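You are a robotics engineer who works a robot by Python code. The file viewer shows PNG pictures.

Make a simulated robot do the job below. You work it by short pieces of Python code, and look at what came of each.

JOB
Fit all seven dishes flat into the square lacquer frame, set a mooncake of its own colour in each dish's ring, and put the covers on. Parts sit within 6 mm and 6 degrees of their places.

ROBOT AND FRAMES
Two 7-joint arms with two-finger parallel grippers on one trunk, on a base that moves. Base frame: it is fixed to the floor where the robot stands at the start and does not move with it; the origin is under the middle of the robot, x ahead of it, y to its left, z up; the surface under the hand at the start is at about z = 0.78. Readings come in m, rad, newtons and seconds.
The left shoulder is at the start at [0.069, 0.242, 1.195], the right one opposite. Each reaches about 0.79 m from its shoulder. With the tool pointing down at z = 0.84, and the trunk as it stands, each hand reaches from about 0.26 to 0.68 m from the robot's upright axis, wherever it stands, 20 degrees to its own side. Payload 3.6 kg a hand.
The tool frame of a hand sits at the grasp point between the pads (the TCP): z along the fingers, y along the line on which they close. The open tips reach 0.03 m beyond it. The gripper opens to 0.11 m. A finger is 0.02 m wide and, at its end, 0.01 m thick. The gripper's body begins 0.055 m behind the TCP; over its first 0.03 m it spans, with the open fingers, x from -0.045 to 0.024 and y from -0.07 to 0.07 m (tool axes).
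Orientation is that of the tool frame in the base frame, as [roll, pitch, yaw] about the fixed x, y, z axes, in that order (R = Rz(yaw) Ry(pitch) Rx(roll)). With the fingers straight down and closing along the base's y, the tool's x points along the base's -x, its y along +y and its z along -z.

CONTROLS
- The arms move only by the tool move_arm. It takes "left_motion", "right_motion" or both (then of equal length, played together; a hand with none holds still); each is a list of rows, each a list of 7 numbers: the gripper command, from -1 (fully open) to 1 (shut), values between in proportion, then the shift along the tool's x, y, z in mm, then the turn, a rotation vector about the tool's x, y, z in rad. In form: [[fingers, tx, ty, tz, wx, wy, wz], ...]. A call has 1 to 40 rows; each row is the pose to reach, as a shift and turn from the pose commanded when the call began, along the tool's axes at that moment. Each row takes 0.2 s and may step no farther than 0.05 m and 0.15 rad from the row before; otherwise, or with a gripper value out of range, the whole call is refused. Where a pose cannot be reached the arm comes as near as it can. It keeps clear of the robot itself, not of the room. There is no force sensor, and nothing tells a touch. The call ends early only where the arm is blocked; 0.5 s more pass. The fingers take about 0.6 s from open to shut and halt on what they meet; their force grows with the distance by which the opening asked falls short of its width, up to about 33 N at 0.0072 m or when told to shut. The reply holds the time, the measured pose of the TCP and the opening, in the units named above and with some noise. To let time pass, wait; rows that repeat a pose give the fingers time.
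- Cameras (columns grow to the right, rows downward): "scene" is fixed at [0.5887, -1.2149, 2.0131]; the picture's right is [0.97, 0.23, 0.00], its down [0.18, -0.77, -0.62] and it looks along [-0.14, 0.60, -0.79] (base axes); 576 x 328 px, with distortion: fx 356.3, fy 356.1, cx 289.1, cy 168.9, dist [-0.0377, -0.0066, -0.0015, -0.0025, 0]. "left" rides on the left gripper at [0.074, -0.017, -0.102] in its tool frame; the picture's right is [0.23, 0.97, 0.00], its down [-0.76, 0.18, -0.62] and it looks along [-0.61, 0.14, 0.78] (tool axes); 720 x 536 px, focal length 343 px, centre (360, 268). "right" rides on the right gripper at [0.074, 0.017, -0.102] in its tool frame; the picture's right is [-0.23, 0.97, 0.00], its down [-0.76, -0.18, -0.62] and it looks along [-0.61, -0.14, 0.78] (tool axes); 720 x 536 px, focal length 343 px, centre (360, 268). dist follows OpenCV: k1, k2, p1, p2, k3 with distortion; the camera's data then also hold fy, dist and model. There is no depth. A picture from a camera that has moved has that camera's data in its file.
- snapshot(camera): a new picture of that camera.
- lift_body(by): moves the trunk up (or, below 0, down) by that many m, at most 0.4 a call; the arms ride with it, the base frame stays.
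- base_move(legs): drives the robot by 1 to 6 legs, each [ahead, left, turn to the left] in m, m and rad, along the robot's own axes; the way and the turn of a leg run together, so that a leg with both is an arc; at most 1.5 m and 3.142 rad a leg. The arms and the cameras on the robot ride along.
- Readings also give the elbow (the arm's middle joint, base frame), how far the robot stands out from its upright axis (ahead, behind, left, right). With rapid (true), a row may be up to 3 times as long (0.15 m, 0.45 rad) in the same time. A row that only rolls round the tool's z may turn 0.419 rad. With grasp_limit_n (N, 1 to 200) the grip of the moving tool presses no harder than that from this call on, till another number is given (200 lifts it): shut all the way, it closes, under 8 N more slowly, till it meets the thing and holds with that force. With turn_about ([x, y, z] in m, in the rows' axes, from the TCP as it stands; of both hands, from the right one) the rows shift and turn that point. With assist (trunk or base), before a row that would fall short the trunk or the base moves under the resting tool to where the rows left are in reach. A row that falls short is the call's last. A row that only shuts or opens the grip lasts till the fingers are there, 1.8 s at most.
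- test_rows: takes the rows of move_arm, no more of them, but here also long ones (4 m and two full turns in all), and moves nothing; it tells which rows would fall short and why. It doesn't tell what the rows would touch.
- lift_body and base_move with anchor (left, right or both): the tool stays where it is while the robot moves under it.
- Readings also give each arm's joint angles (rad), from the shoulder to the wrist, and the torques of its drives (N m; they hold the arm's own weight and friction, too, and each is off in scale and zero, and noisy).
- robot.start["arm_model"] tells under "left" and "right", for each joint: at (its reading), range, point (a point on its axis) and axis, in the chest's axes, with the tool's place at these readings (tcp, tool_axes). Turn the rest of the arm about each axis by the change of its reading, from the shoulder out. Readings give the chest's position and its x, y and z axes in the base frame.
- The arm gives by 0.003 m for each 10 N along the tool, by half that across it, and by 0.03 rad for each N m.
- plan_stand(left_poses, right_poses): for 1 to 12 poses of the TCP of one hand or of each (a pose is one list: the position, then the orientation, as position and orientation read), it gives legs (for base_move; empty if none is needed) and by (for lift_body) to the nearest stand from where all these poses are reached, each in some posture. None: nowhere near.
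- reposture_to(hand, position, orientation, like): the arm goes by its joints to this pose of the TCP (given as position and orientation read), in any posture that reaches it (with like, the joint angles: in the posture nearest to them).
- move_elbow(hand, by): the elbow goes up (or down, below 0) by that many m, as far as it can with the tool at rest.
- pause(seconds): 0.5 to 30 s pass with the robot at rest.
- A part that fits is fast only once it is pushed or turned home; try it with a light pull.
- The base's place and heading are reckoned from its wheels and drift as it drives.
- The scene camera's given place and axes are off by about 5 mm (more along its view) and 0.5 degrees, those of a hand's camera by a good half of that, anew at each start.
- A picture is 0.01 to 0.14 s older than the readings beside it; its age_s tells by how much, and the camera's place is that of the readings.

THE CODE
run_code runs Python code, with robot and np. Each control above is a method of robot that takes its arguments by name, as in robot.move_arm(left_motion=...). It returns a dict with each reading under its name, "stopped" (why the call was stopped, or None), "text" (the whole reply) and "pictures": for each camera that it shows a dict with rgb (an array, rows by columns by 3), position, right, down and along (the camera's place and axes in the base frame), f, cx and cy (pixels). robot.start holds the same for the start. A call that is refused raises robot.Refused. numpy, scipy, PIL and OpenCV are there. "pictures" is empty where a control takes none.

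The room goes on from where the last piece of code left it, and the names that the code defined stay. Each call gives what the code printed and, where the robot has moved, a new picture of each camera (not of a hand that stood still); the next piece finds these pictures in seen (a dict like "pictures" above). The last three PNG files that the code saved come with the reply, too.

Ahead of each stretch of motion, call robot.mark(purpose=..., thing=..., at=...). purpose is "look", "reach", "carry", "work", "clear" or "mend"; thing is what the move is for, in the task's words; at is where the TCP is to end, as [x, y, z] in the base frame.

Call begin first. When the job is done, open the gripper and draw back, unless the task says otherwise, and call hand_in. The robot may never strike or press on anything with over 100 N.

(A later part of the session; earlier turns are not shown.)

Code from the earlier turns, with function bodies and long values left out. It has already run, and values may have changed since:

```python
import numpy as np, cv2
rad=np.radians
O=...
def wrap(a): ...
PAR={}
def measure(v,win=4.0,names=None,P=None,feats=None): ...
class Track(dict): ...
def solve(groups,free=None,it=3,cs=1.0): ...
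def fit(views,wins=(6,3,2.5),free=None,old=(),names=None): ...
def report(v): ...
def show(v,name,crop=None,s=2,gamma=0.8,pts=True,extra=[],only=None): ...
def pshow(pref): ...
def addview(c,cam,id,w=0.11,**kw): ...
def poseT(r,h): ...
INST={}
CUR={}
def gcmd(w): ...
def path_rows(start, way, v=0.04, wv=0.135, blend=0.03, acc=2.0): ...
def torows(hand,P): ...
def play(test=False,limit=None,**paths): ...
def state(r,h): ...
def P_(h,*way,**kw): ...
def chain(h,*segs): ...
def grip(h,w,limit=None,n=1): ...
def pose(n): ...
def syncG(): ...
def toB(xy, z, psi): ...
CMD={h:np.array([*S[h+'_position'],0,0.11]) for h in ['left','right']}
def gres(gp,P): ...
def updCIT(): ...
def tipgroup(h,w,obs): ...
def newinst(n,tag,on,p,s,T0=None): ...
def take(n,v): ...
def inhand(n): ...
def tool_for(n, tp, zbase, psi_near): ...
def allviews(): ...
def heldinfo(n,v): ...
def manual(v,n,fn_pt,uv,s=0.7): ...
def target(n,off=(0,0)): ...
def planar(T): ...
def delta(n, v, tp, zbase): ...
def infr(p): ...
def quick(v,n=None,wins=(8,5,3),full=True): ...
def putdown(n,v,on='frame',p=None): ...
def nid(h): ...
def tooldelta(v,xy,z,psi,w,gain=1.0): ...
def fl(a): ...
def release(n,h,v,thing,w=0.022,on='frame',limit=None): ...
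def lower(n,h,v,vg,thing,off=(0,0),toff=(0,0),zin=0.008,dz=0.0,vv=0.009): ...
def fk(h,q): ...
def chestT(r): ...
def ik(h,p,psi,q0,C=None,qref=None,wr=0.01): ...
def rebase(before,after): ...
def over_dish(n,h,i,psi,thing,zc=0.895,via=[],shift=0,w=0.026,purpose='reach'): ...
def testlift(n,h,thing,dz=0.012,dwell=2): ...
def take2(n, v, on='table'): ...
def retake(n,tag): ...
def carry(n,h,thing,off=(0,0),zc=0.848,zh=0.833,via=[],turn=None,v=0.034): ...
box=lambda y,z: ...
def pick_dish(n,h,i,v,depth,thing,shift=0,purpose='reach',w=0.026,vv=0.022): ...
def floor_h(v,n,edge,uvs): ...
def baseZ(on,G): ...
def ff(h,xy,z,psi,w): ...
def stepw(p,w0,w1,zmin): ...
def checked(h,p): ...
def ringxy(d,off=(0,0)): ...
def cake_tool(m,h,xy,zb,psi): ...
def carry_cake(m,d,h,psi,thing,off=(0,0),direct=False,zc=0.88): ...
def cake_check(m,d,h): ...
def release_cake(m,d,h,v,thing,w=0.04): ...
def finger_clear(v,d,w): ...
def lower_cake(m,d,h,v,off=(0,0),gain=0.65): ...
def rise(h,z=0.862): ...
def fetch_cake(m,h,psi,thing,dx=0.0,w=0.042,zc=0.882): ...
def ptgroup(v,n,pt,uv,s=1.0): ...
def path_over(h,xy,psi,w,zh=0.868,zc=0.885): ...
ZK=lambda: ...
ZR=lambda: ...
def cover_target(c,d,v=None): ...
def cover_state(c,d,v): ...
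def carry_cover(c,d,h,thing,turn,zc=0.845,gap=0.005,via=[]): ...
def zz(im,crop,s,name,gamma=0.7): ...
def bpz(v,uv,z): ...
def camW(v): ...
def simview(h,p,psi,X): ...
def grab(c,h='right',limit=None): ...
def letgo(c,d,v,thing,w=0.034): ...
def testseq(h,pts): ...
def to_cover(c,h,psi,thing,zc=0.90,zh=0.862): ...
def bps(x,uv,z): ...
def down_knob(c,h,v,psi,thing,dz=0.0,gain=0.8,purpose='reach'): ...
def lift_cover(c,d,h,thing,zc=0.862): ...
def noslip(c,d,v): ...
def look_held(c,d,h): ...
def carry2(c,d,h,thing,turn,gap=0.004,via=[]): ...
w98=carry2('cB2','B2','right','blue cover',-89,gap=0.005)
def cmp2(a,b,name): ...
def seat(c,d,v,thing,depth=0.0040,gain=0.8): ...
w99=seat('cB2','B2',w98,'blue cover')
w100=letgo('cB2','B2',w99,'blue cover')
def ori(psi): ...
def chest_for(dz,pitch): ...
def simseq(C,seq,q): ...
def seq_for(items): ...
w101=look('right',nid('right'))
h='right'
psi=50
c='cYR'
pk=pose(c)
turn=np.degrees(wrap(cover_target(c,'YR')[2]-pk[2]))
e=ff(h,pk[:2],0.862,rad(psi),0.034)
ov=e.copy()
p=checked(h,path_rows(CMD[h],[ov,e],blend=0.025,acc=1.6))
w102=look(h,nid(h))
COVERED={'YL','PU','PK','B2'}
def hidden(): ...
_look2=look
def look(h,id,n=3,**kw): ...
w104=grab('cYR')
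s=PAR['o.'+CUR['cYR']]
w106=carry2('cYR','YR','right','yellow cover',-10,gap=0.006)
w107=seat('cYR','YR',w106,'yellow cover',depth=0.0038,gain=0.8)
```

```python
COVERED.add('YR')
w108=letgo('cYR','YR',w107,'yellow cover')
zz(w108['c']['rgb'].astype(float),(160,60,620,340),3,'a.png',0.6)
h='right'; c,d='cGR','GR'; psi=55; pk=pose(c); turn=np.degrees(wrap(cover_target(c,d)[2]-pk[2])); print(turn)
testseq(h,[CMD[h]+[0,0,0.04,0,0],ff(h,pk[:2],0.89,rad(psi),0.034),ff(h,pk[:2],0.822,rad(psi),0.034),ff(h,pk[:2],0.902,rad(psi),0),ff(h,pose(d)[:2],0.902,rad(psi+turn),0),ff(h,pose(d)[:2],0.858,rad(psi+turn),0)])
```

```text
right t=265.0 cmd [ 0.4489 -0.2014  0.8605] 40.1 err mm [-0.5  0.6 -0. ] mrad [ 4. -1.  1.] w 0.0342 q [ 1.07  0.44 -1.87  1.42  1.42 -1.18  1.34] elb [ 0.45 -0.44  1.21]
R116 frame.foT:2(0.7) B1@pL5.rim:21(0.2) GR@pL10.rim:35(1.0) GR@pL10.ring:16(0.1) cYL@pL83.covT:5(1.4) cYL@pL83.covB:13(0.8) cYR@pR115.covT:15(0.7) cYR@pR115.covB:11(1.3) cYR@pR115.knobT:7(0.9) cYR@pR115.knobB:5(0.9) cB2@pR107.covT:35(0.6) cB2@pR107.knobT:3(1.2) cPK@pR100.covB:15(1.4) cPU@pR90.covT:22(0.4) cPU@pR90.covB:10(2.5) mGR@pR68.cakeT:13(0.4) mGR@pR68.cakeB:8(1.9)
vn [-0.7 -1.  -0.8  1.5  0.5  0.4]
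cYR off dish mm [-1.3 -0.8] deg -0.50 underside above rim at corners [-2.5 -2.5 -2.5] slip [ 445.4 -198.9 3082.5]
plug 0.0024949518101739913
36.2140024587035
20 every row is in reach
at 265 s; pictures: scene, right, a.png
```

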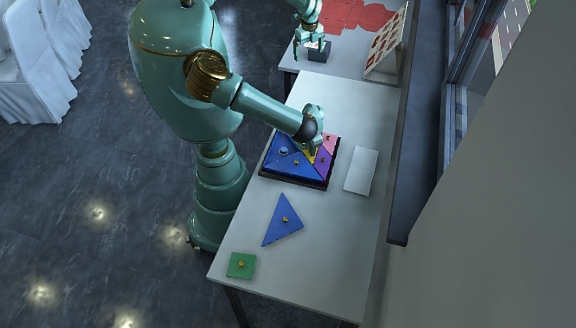

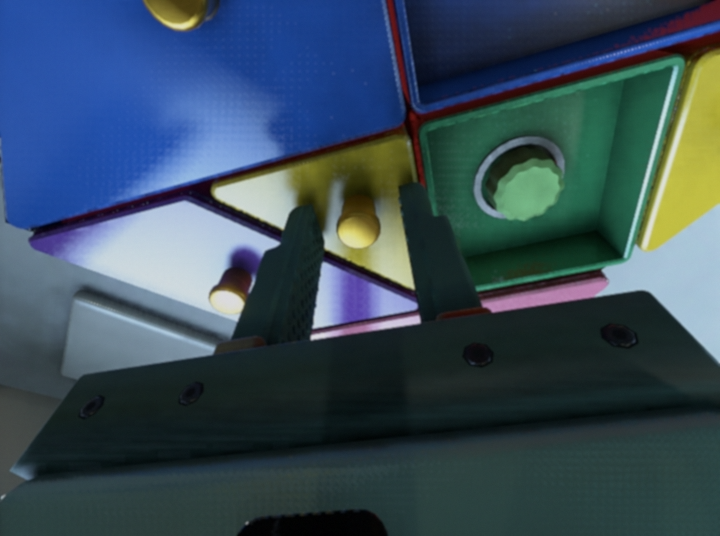

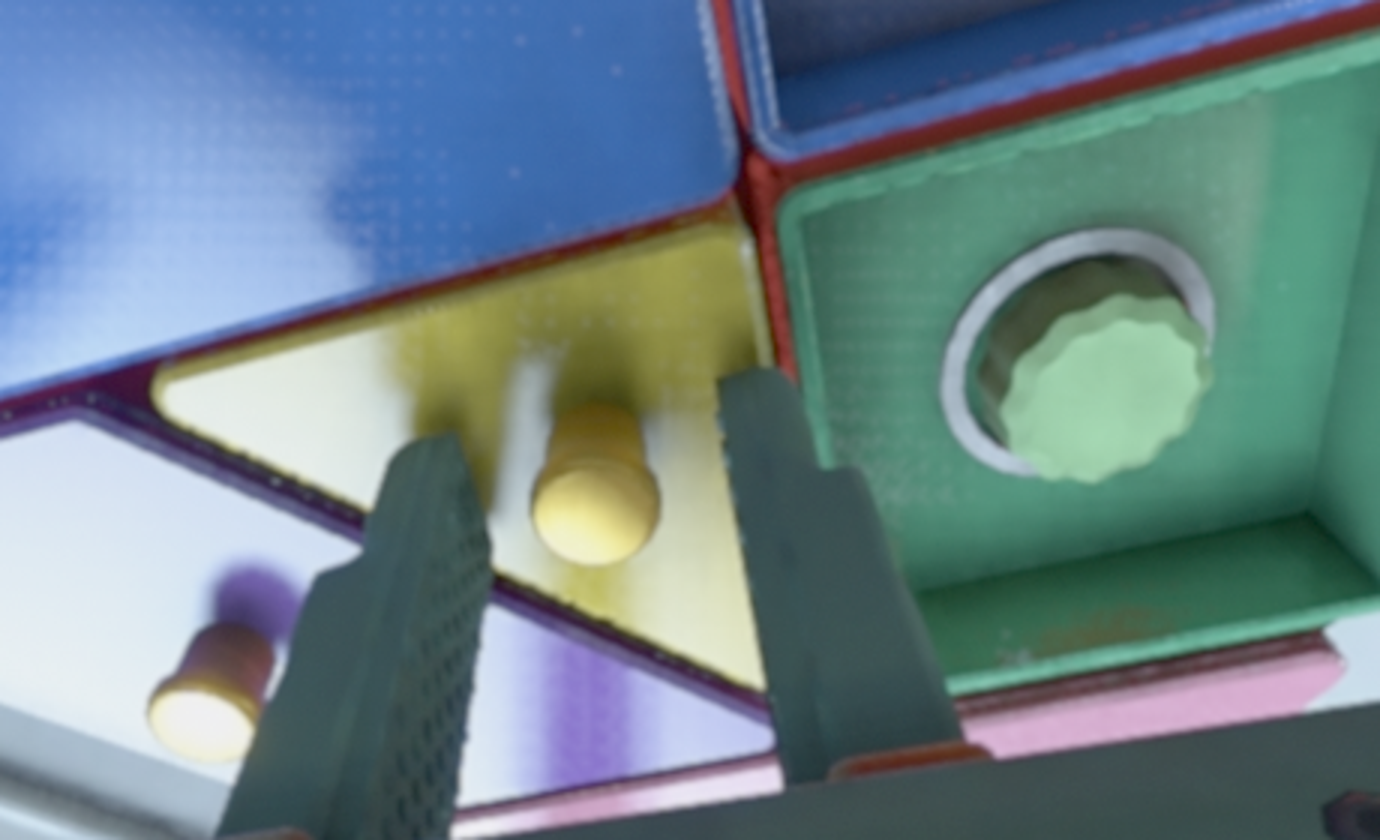

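```python
w109=to_cover('cGR','right',55,'green cover')
show(w109,'a.png',None,2,0.5)
w110=down_knob('cGR','right',w109,55,'green cover',dz=0.0)
```

```text
19 rows
right t=269.9 cmd [ 0.3114 -0.7455  0.862 ] 54.9 err mm [-0.2  0.9 -0.9] mrad [ 1.  2. -1.] w 0.0342 q [ 0.92  1.54 -2.57  1.69 -0.62 -0.21  1.89] elb [ 0.35 -0.74  1.34]
R117 cB1.covB:3(0.3) cGR.covT:25(0.2) cGR.covB:13(0.1) cGR.knobT:7(0.7) cGR.knobB:5(0.2)
vn [ 0.   0.2 -0.1 -0.3 -0.   0.2]
cGR [ 0.3095 -0.7429] 5.9
tool shift [ -2.3  -1.9 -39.5] -0.12 servo part [-1.6 -2.9  0.3 -2.6]
right t=271.4 cmd [ 0.3091 -0.7474  0.8225] 54.9 err mm [ 0.8  0.2 -1.8] mrad [ 1.  2. -1.] w 0.0342 q [ 0.55  1.39 -2.28  1.54 -0.89 -0.26  2.27] elb [ 0.36 -0.72  1.29]
R118 cGR.covT:22(0.2) cGR.covB:13(0.3) cGR.knobT:7(0.3) cGR.knobB:5(0.2)
vn [ 1.1 -0.4 -0.2  0.5  1.3  0. ]
knob in tool mm [ 0.9 -0.1 20.5] tip z over table 10.5
at 271 s; pictures: scene, right, a.png
```

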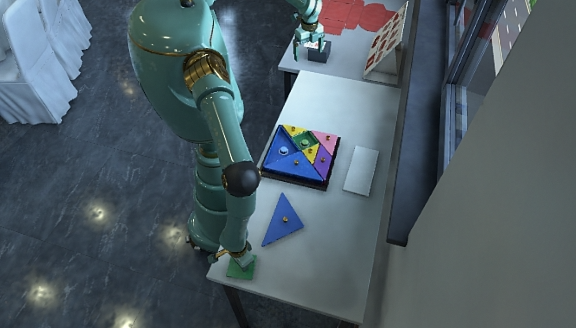

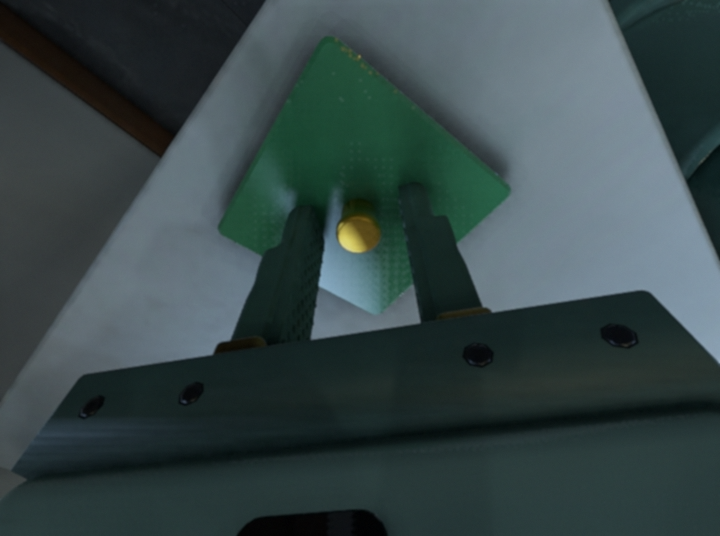

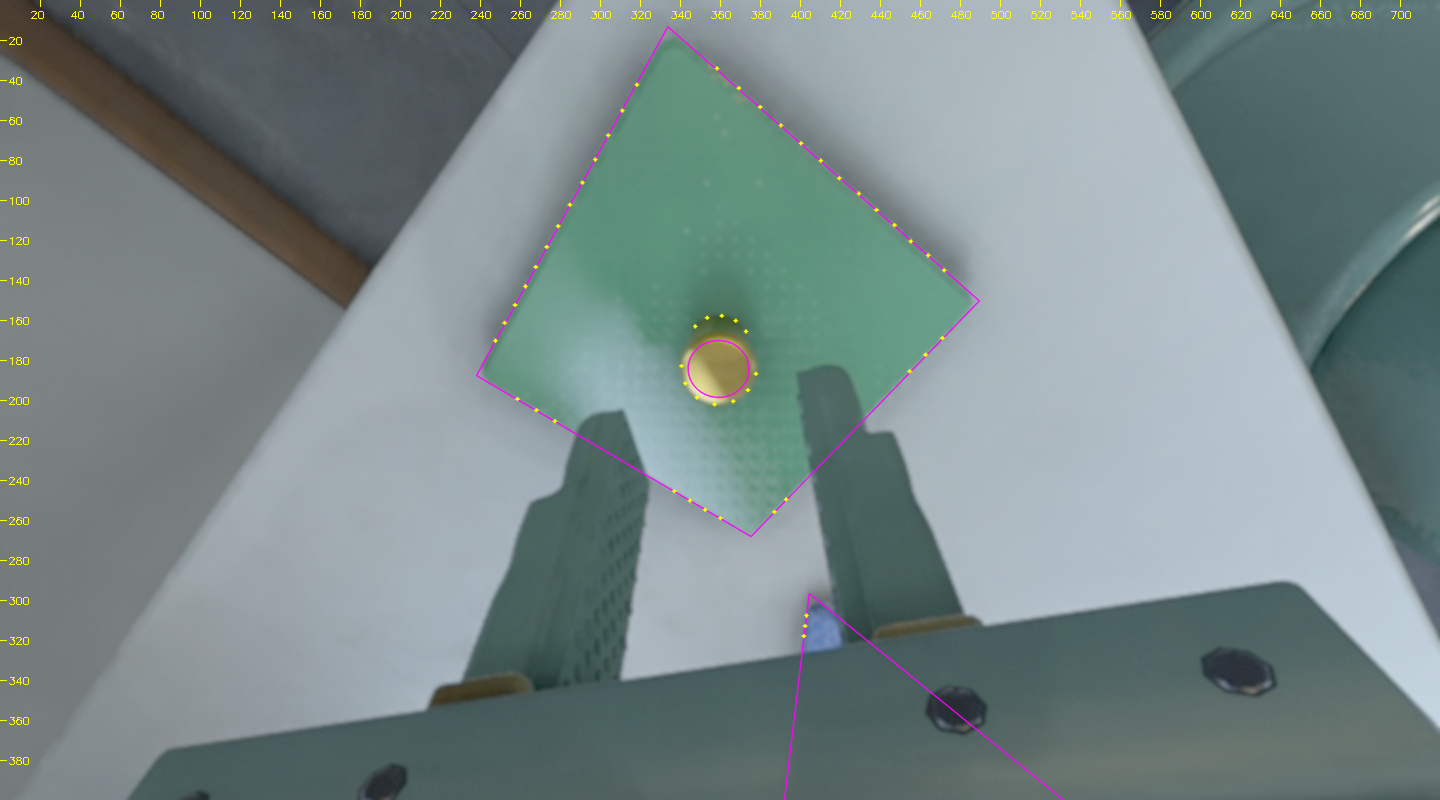

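```python
h='right'; c0=CMD[h]
testseq(h,[c0+[0,0,0.04,0,0],c0+[0,0,0.08,0,0],ff(h,pose('GR')[:2],0.902,rad(91),0),ff(h,pose('GR')[:2],0.858,rad(91),0)])
w111=grab('cGR')
w112=lift_cover('cGR','GR','right','green cover')
s=PAR['o.'+CUR['cGR']]; assert np.abs(s[:3]).max()<0.0015 and np.abs(s[3:]).max()<0.012
w113=carry2('cGR','GR','right','green cover',36,gap=0.006)
show(w113,'b.png',(160,0,620,340),3,0.5); cmp2(w111,w113,'a.png')
```

```text
11 every row is in reach
right t=271.9 cmd [ 0.3091 -0.7474  0.8225] 54.9 err mm [ 1.1  0.3 -2. ] mrad [ 2.  3. -1.] w 0.0167 q [ 0.55  1.39 -2.28  1.54 -0.9  -0.26  2.28] elb [ 0.36 -0.72  1.29]
R119 cGR@gR119.covT:21(0.2) cGR@gR119.covB:13(0.1) cGR@gR119.knobT:2(0.5) cGR@gR119.knobB:3(0.1)
vn [-0.   0.1 -0.1 -0.  -0.  -0. ]
in hand [0.0009 0.     0.0404]
width 0.0167
right t=274.0 cmd [ 0.3091 -0.7474  0.9027] 54.9 err mm [ 1.5  1.7 -0.8] mrad [ 1.  2. -1.] w 0.0167 q [ 0.4   1.7  -1.99  1.83 -0.31 -0.17  1.48] elb [ 0.33 -0.75  1.38]
R120 cGR@hR120.covT:21(0.2) cGR@hR120.covB:13(0.1) cGR@hR120.knobT:2(0.4) cGR@hR120.knobB:3(0.5)
vn [ 0. -0. -0. -0.  0.  0.]
slip [ 0.2  0.2 -0.4 -0.7 -0.7  0.7]
22 rows
right t=279.4 cmd [ 0.4125 -0.1299  0.8696] 91.4 err mm [-1.8  1.1  0.1] mrad [ 7. -2.  6.] w 0.0167 q [ 0.76  0.25 -1.35  1.3   1.26 -1.6   0.45] elb [ 0.39 -0.41  1.14]
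R121 B1@pL5.rim:49(0.4) B1@pL5.ring:6(0.3) cYL@pL83.covT:9(1.1) cYL@pL83.covB:11(0.9) cYL@pL83.knobT:7(1.8) cYL@pL83.knobB:5(1.6) cYR@pR115.covT:5(1.8) cYR@pR115.covB:6(2.0) cYR@pR115.knobT:4(1.1) cYR@pR115.knobB:3(1.9) cGR@hR121.covT:11(0.5) cGR@hR121.covB:13(0.6) cGR@hR121.knobT:2(0.2) cGR@hR121.knobB:3(0.5) cPK@pR100.covT:27(0.2) cPK@pR100.covB:11(1.3) cPK@pR100.knobT:4(0.8) cPK@pR100.knobB:5(1.0) cPU@pR90.covT:12(2.1) cPU@pR90.covB:2(2.4) mBa@pL57.cakeT:4(0.1)
vn [ 0.4  0.4 -0.9 -2.   0.1 -2.2]
cGR off dish mm [0.7 1.6] deg 0.40 underside above rim at corners [8.3 7.5 7.5 8.2] slip [0. 0. 0. 0. 0. 0.]
at 279 s; pictures: scene, right, b.png, a.png
```

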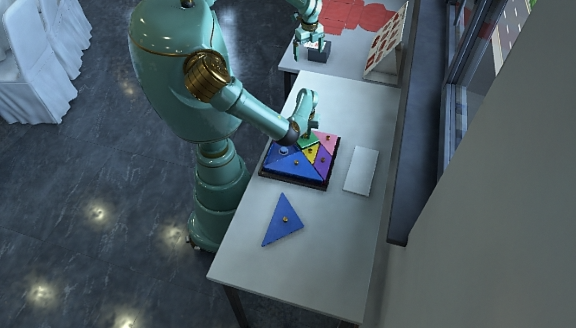

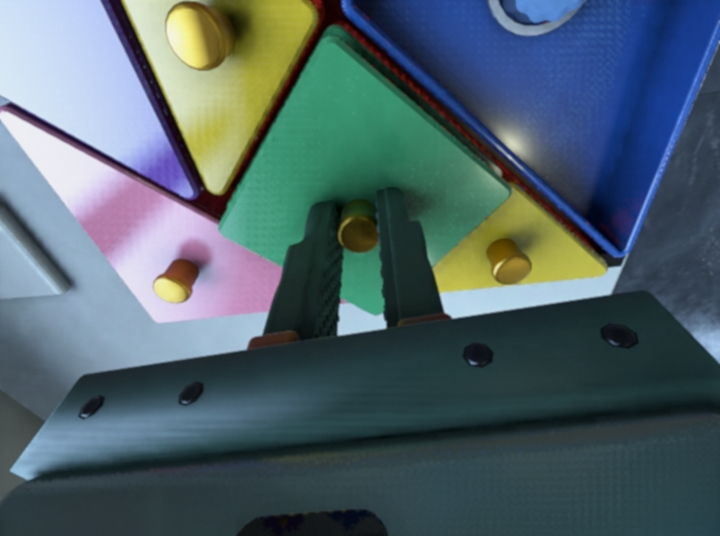

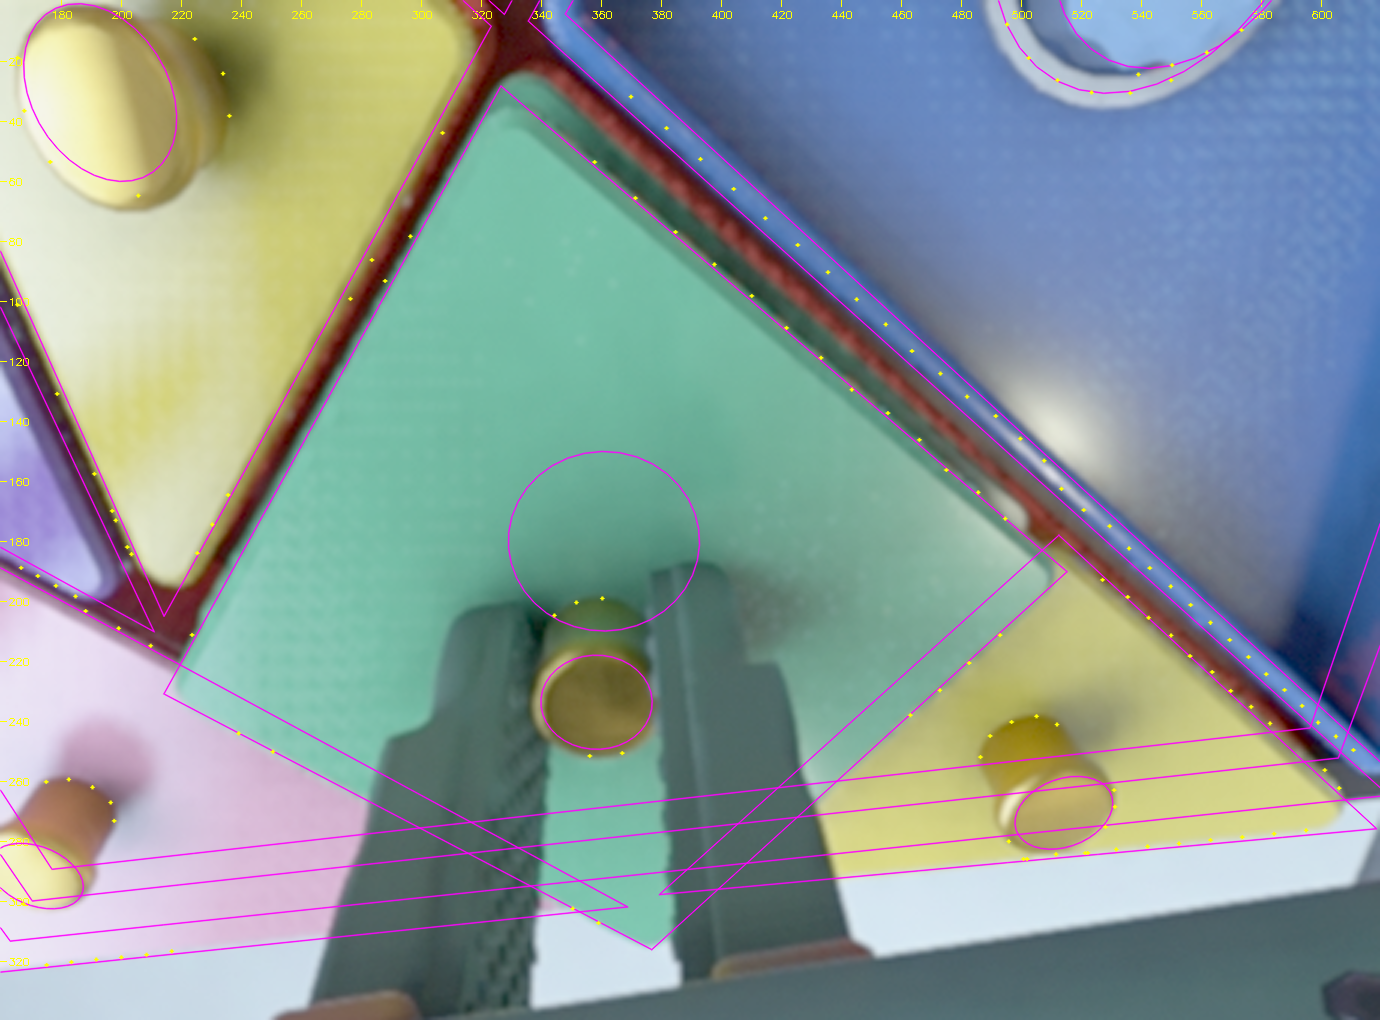

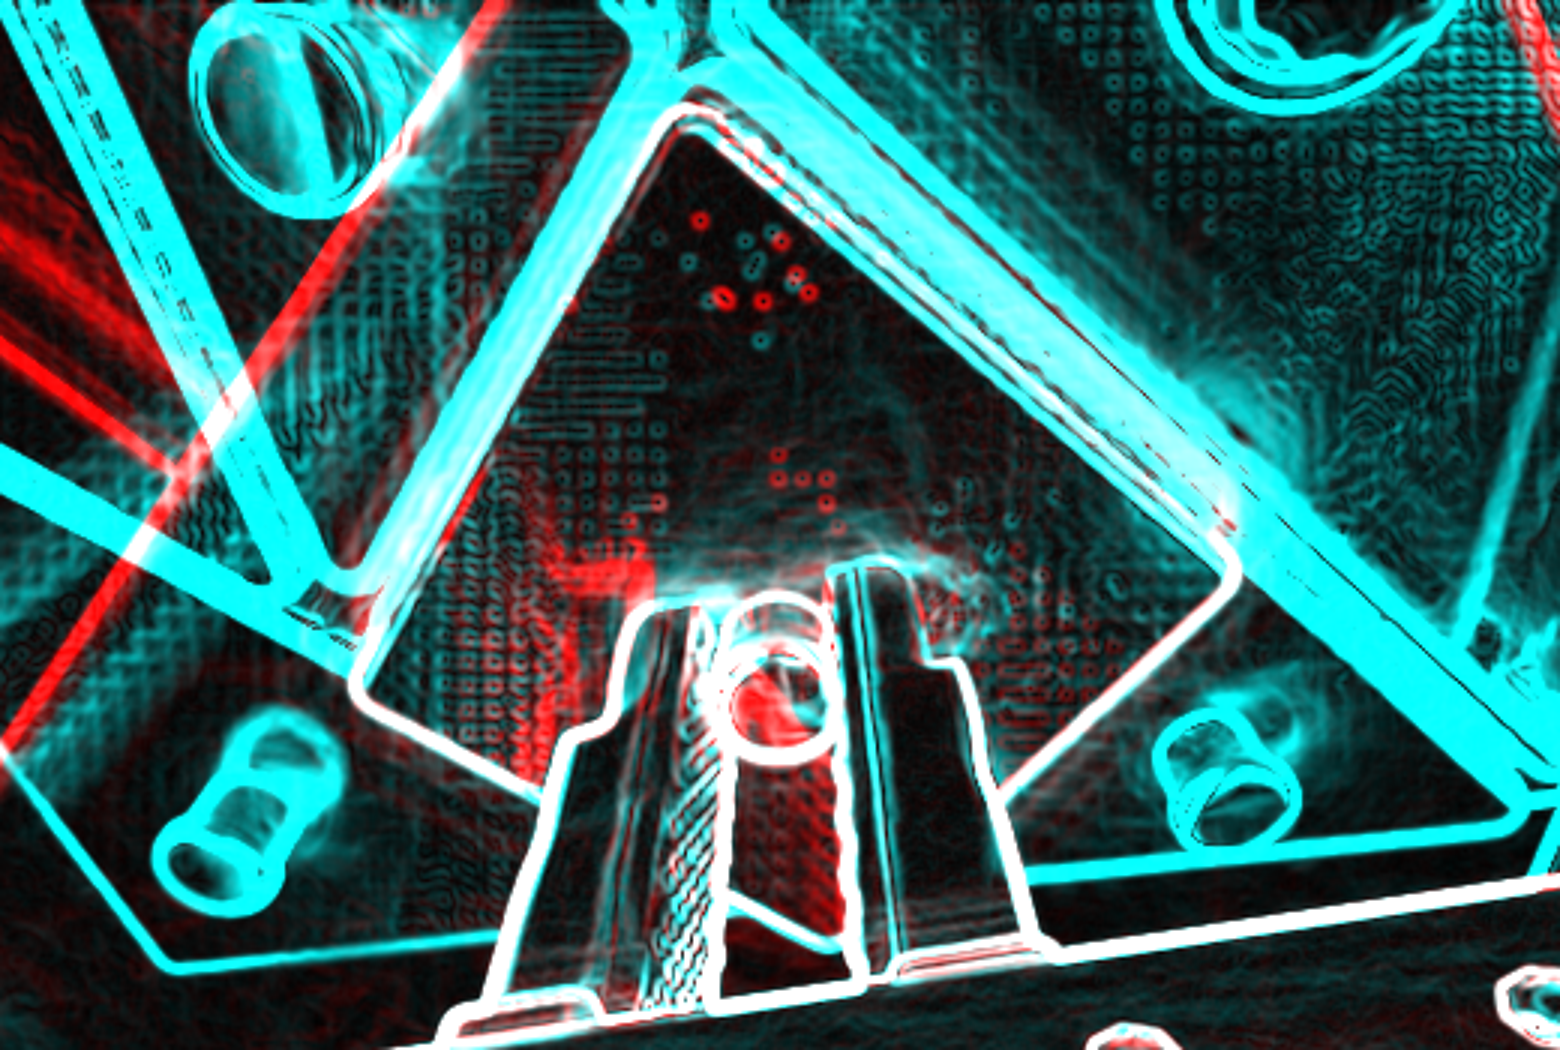

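```python
w114=seat('cGR','GR',w113,'green cover',depth=0.0040,gain=0.85)
show(w114,'b.png',(160,0,620,340),3,0.5); cmp2(w111,w114,'a.png')
```

```text
shift mm [ -0.7  -1.6 -11.9] turn deg -0.40
right t=280.7 cmd [ 0.4119 -0.1313  0.8577] 91.1 err mm [-2.2  0.9  1.9] mrad [3. 1. 3.] w 0.0167 q [ 0.75  0.23 -1.35  1.26  1.24 -1.57  0.44] elb [ 0.39 -0.41  1.14]
sank mm 10.1 torque change [-1.2 -0.1 -0.7 -0.5 -0.1  0.4  0. ]
R122 B1@pL5.rim:46(0.3) B1@pL5.ring:6(0.3) cYL@pL83.covB:11(1.3) cYL@pL83.knobT:7(0.7) cYL@pL83.knobB:5(0.7) cYR@pR115.covT:8(1.8) cYR@pR115.covB:6(0.4) cYR@pR115.knobT:3(2.2) cYR@pR115.knobB:2(1.1) cGR@hR122.covT:11(2.1) cGR@hR122.covB:13(1.5) cGR@hR122.knobT:2(0.2) cGR@hR122.knobB:3(0.8) cPK@pR100.covT:24(0.1) cPK@pR100.covB:21(0.8) cPK@pR100.knobT:7(1.0) cPK@pR100.knobB:5(0.4) mBa@pL57.cakeT:4(0.2)
vn [ 0.6 -0.2 -0.1 -0.7 -1.2 -4. ]
cGR off dish mm [-0.4  0.6] deg 0.02 underside above rim at corners [-2.1 -2.7 -2.4 -1.8] slip [0. 0. 0. 0. 0. 0.]
at 281 s; pictures: scene, right, b.png, a.png
```

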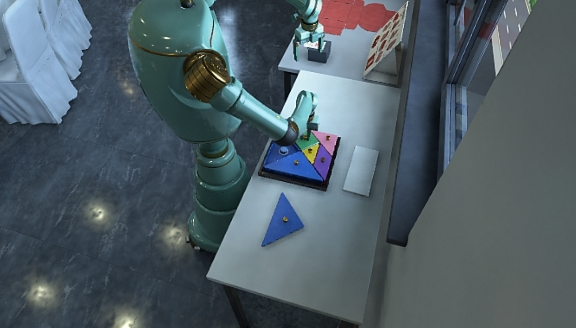

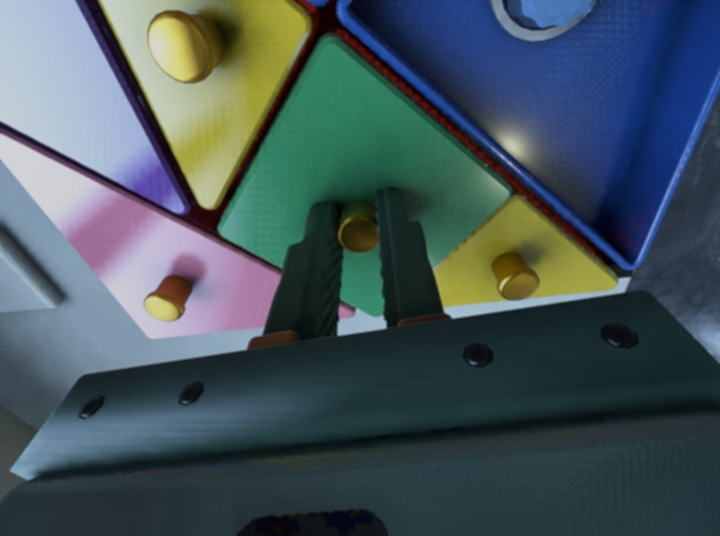

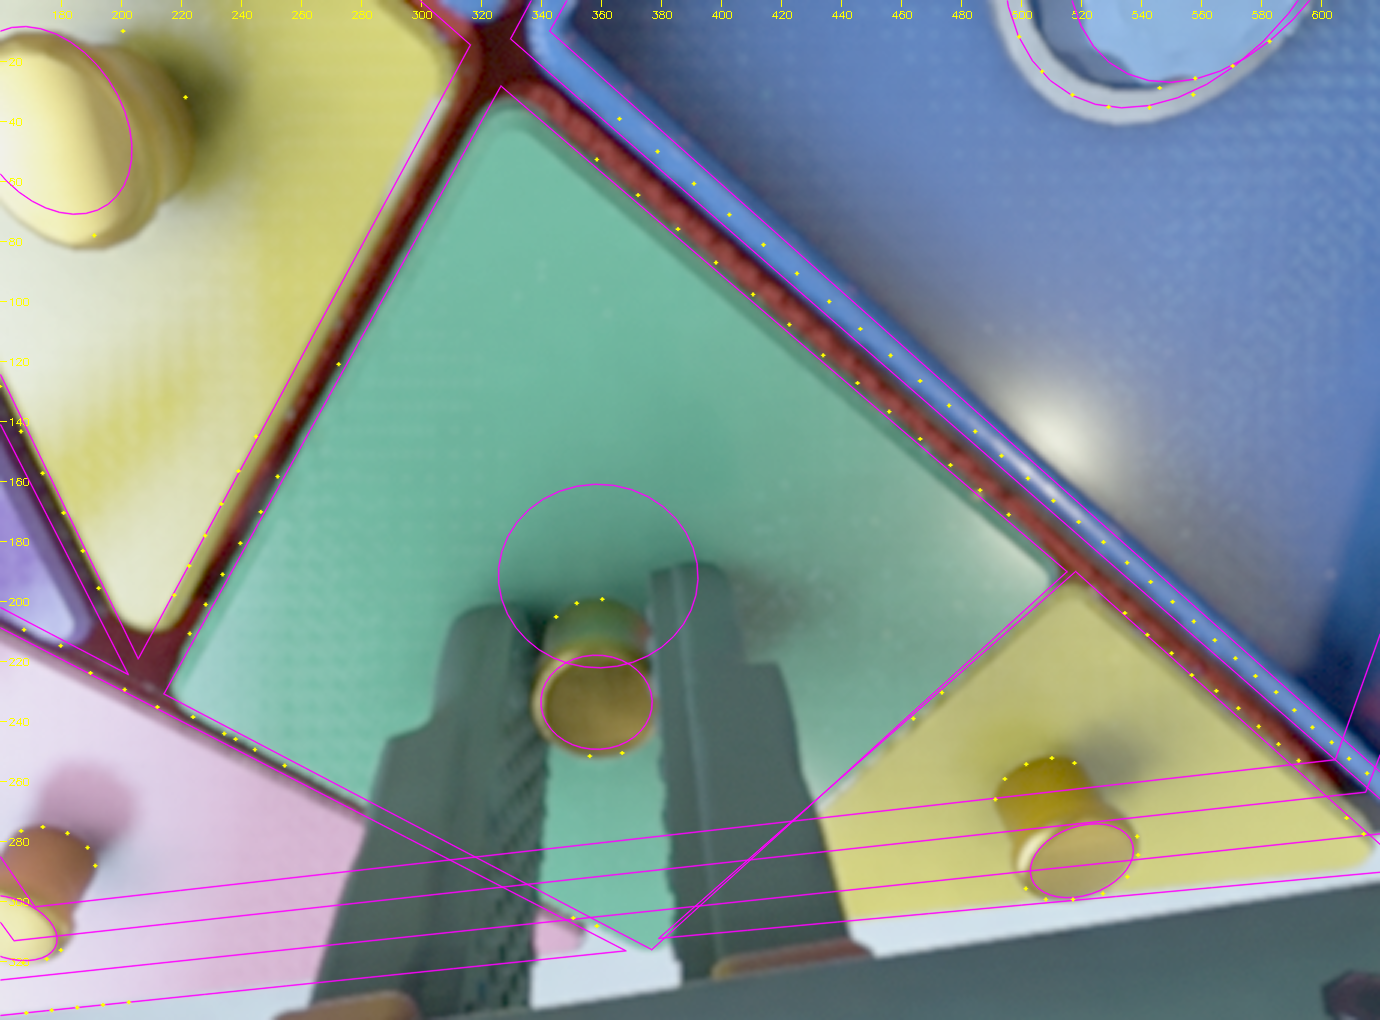

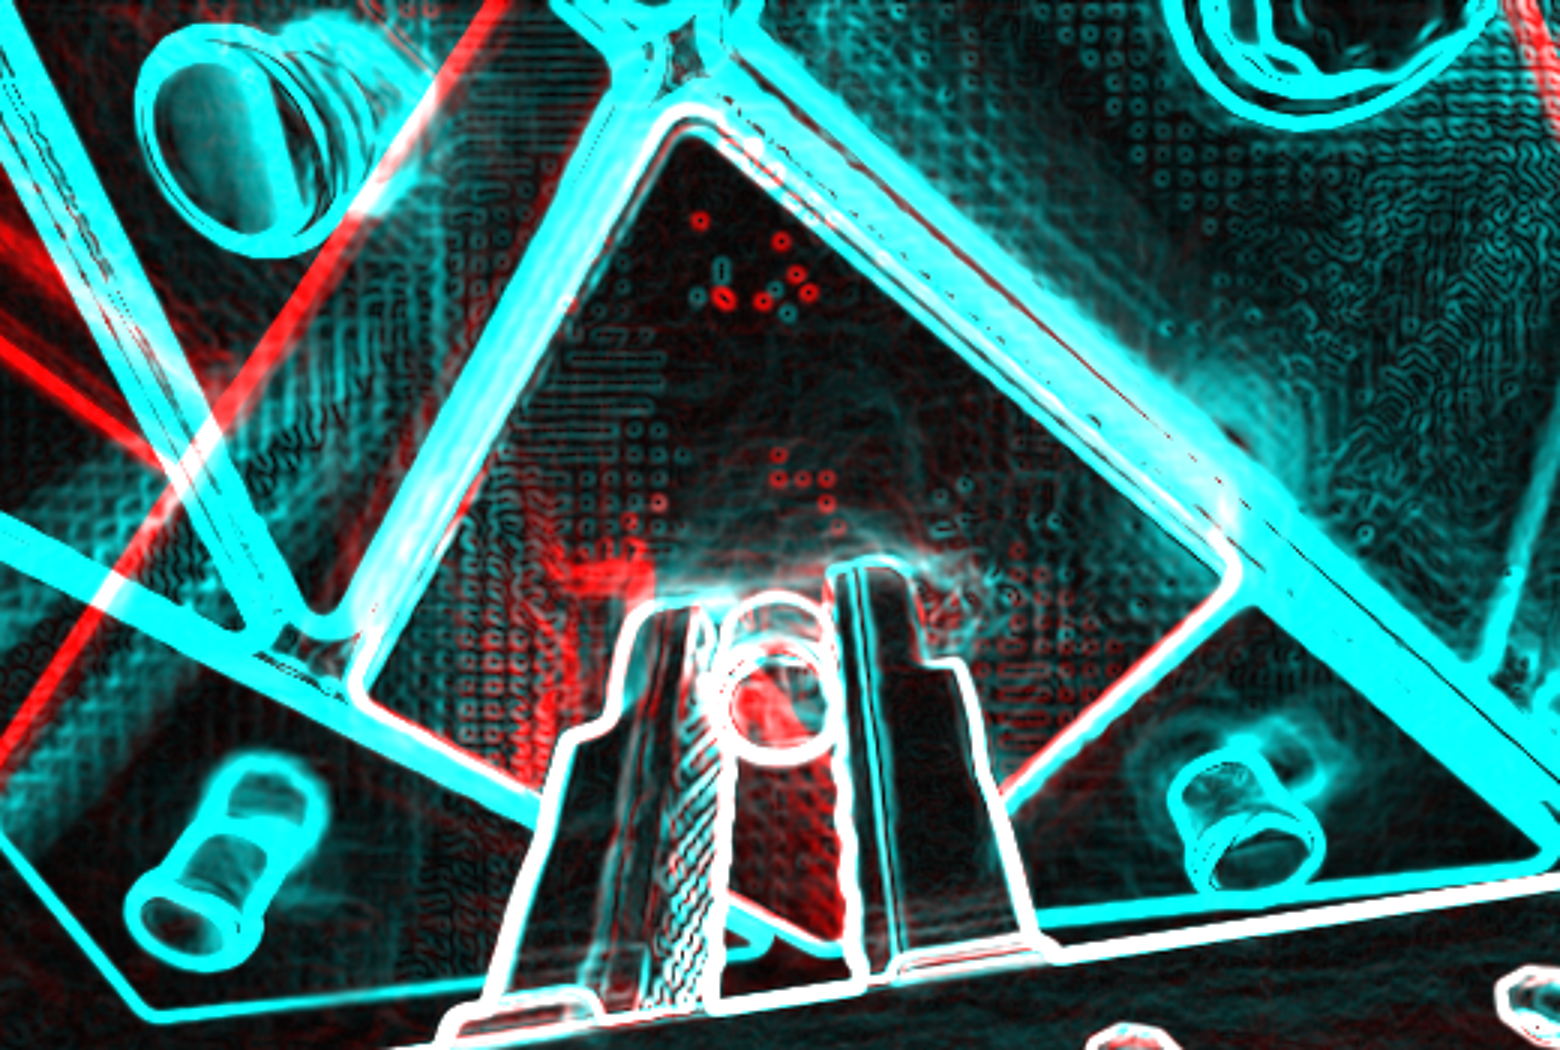

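```python
def avg(cam,n=6): return np.mean([robot.snapshot(camera=cam)['pictures'][cam]['rgb'].astype(float) for _ in range(n)],0)
il=avg('left'); ir=avg('right')
zz(il,(190,130,320,270),9,'a.png',0.7)
zz(ir,(330,150,560,340),6,'b.png',0.7)
zz(ir,(180,180,400,340),6,'c.png',0.7)
```

```text
at 281 s; pictures: a.png, b.png, c.png
```

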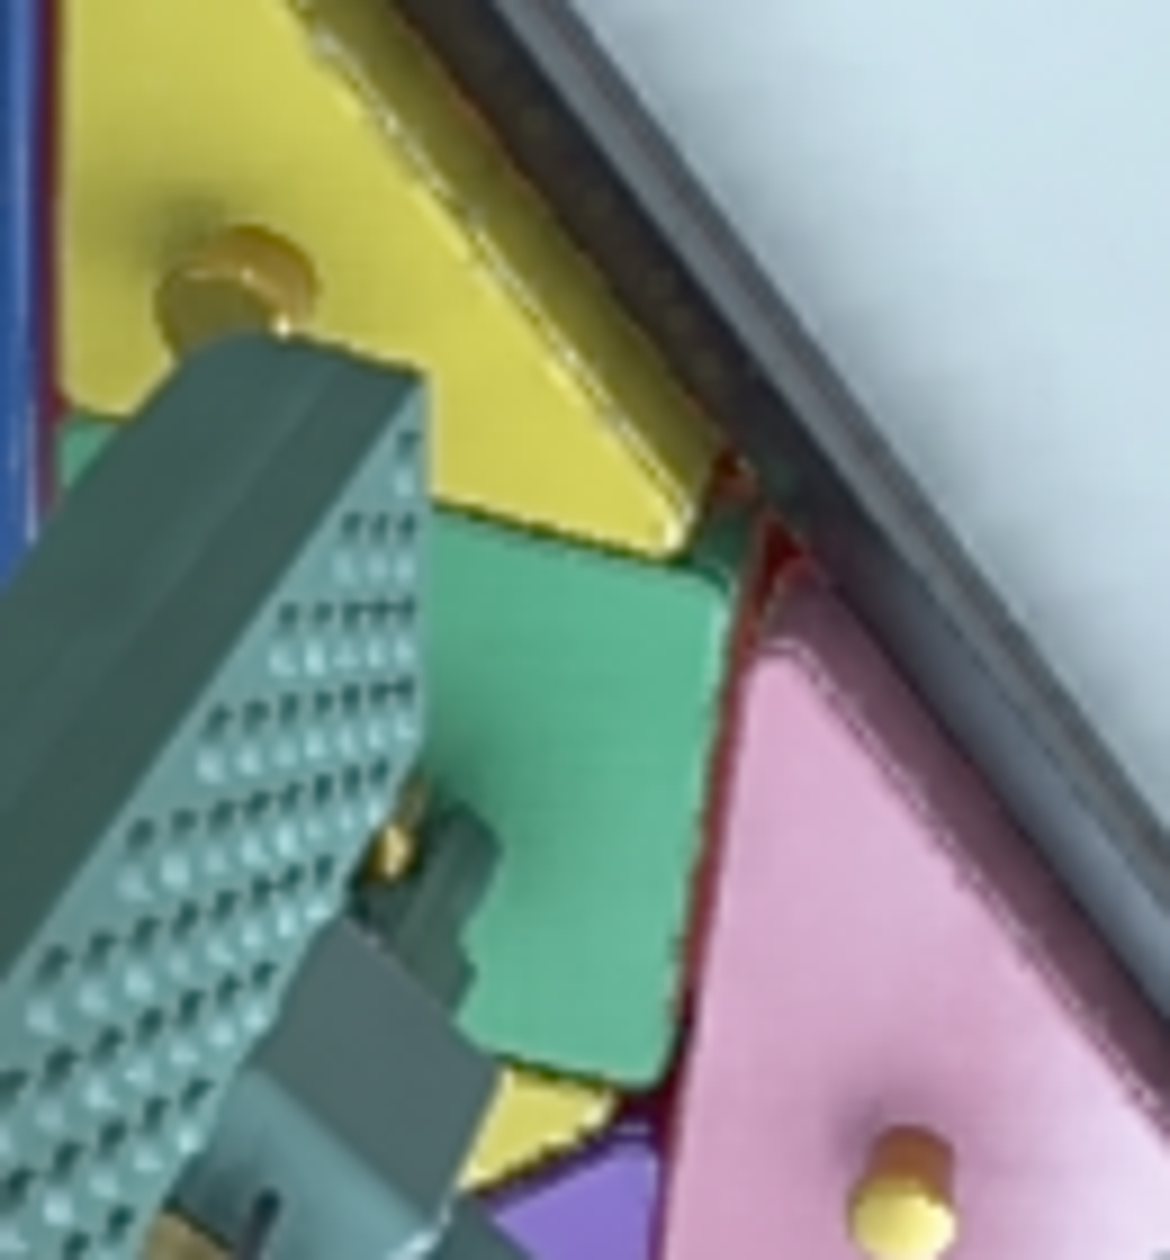

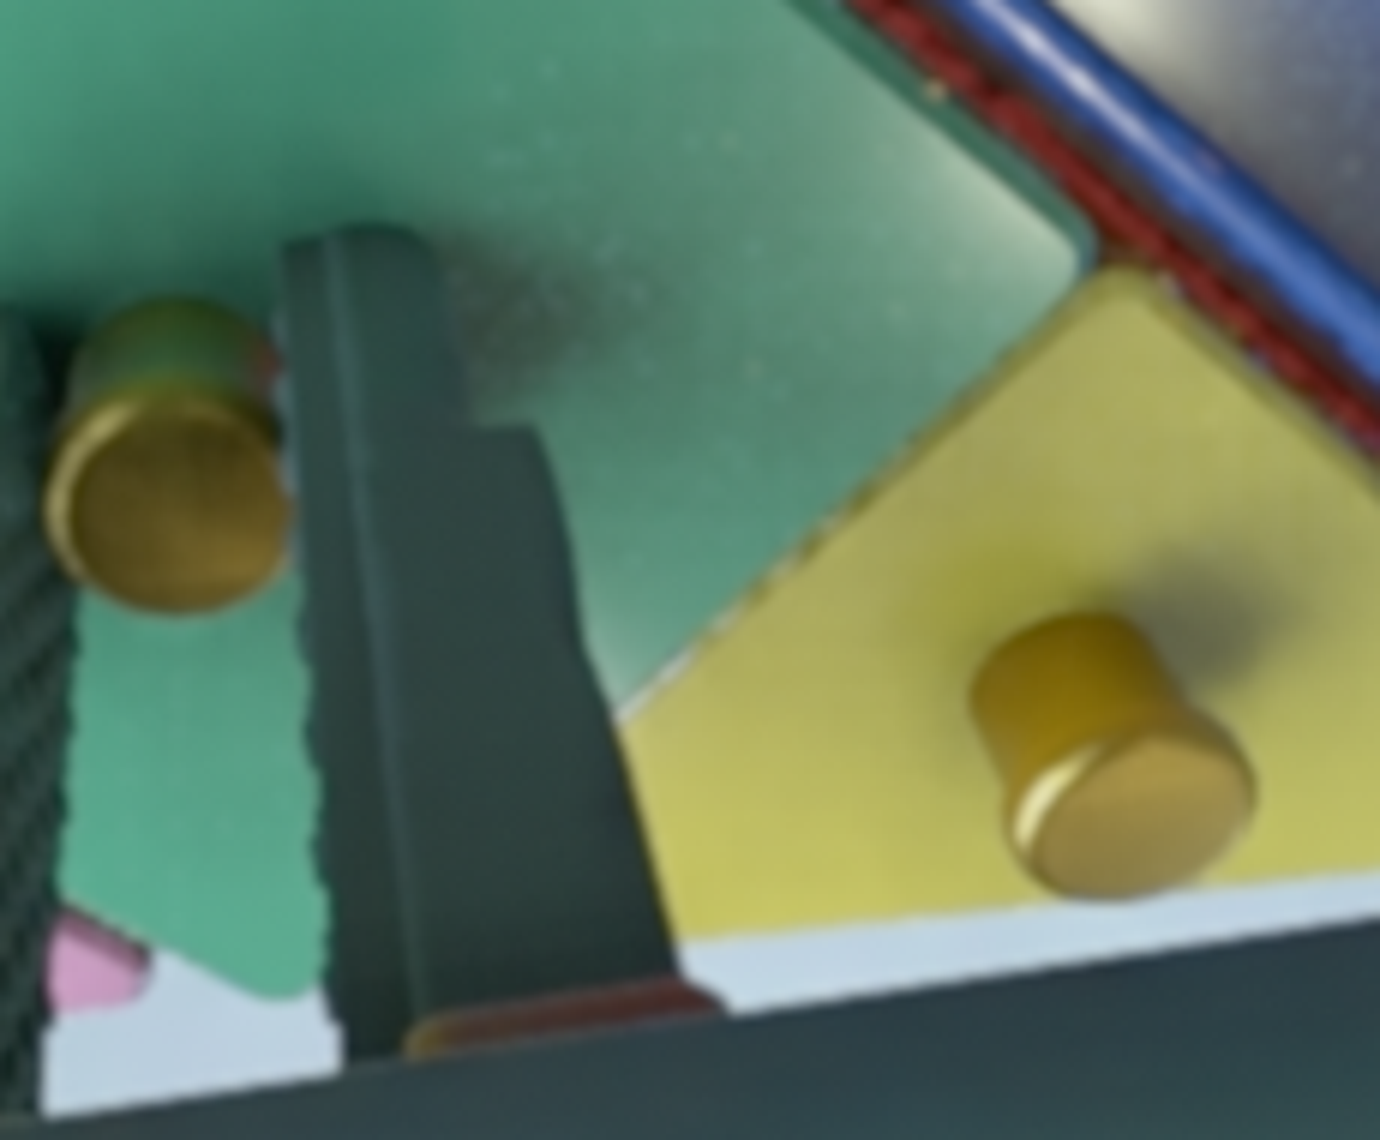

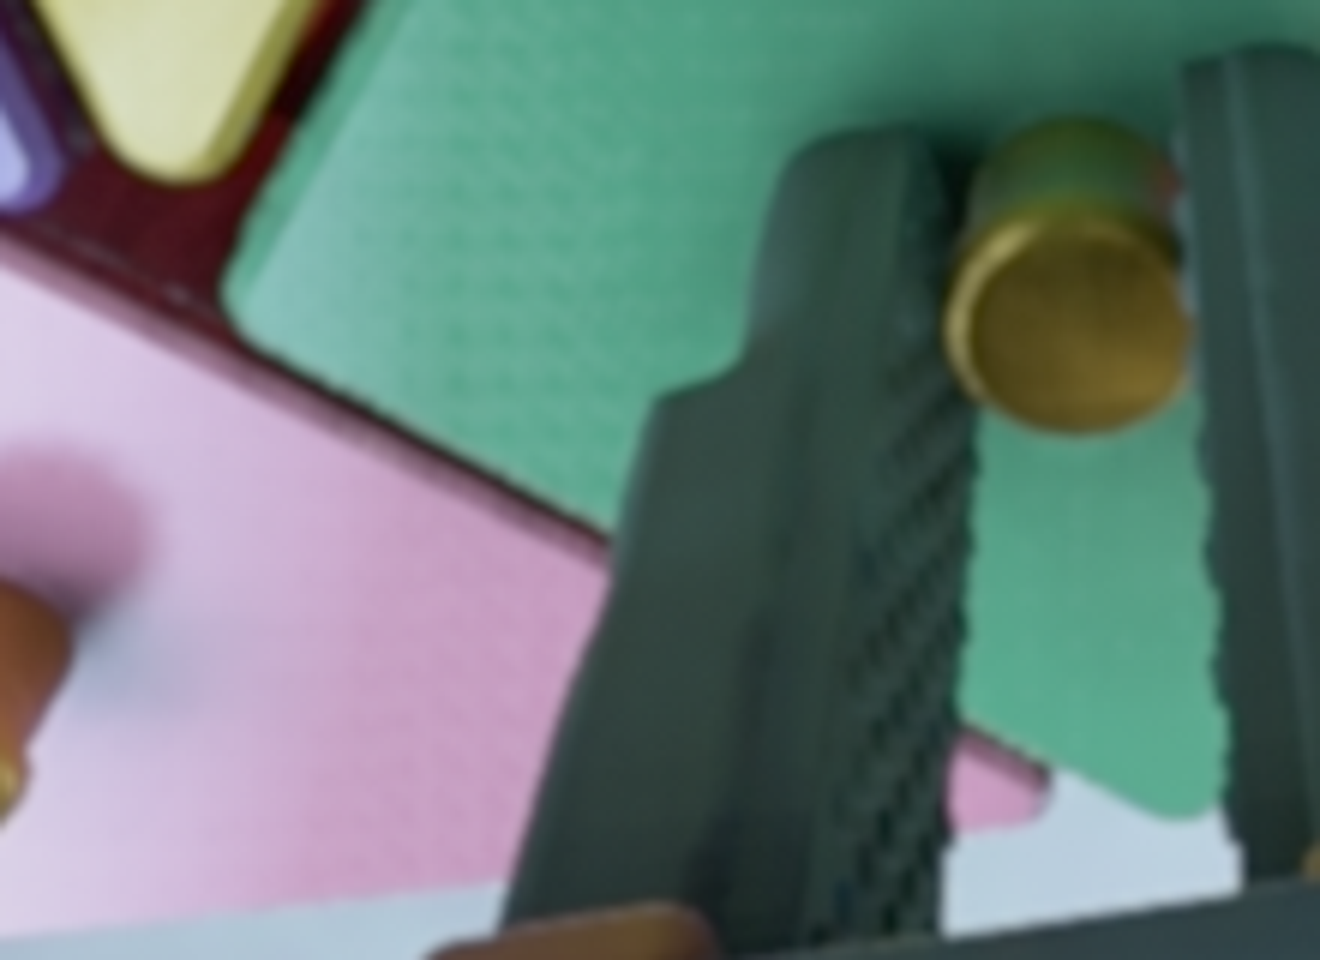

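```python
COVERED.add('GR')
w115=letgo('cGR','GR',w114,'green cover')
il2=avg('left'); ir2=avg('right')
zz(np.concatenate([il[130:270,190:320],il2[130:270,190:320]],1),(0,0,260,140),6,'a.png',0.7)
zz(ir2,(160,0,620,340),3,'b.png',0.7)
h='right'; c,d='cB1','B1'; psi=87; pk=pose(c); turn=np.degrees(wrap(cover_target(c,d)[2]-pk[2])); print(turn)
testseq(h,[CMD[h]+[0,0,0.04,0,0],ff(h,pk[:2],0.89,rad(psi),0.034),ff(h,pk[:2],0.822,rad(psi),0.034),ff(h,pk[:2],0.902,rad(psi),0),ff(h,pose(d)[:2],0.902,rad(psi+turn),0),ff(h,pose(d)[:2],0.858,rad(psi+turn),0)])
```

```text
right t=281.3 cmd [ 0.4119 -0.1313  0.8577] 91.1 err mm [-1.7  0.9 -1.1] mrad [1. 1. 3.] w 0.0337 q [ 0.75  0.23 -1.35  1.25  1.24 -1.56  0.43] elb [ 0.39 -0.4   1.14]
R123 B1@pL5.rim:45(0.2) B1@pL5.ring:6(0.7) cYL@pL83.covB:12(0.7) cYL@pL83.knobT:2(1.4) cYL@pL83.knobB:2(0.5) cYR@pR115.covT:12(0.3) cYR@pR115.covB:5(0.8) cYR@pR115.knobT:3(0.9) cYR@pR115.knobB:3(0.8) cGR@pR122.covT:22(0.5) cGR@pR122.covB:13(0.2) cGR@pR122.knobT:7(0.2) cGR@pR122.knobB:5(0.9) cPK@pR100.covT:22(0.2) cPK@pR100.covB:13(1.2) cPK@pR100.knobT:4(1.2) cPK@pR100.knobB:5(1.0) cPU@pR90.covT:11(0.9) cPU@pR90.covB:4(0.3) mBa@pL57.cakeT:4(0.4) mBa@pL57.cakeB:2(1.9)
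vn [ 0.2  0.6 -0.7 -2.1 -0.3  0. ]
cGR off dish mm [-0.3 -0.5] deg -0.15 underside above rim at corners [-2.6 -2.6 -2.6 -2.6] slip [ 409.  -128.1  733.3]
plug 0.0026473101486811715
0.8421907693974813
16 every row is in reach
at 281 s; pictures: scene, right, a.png, b.png
```

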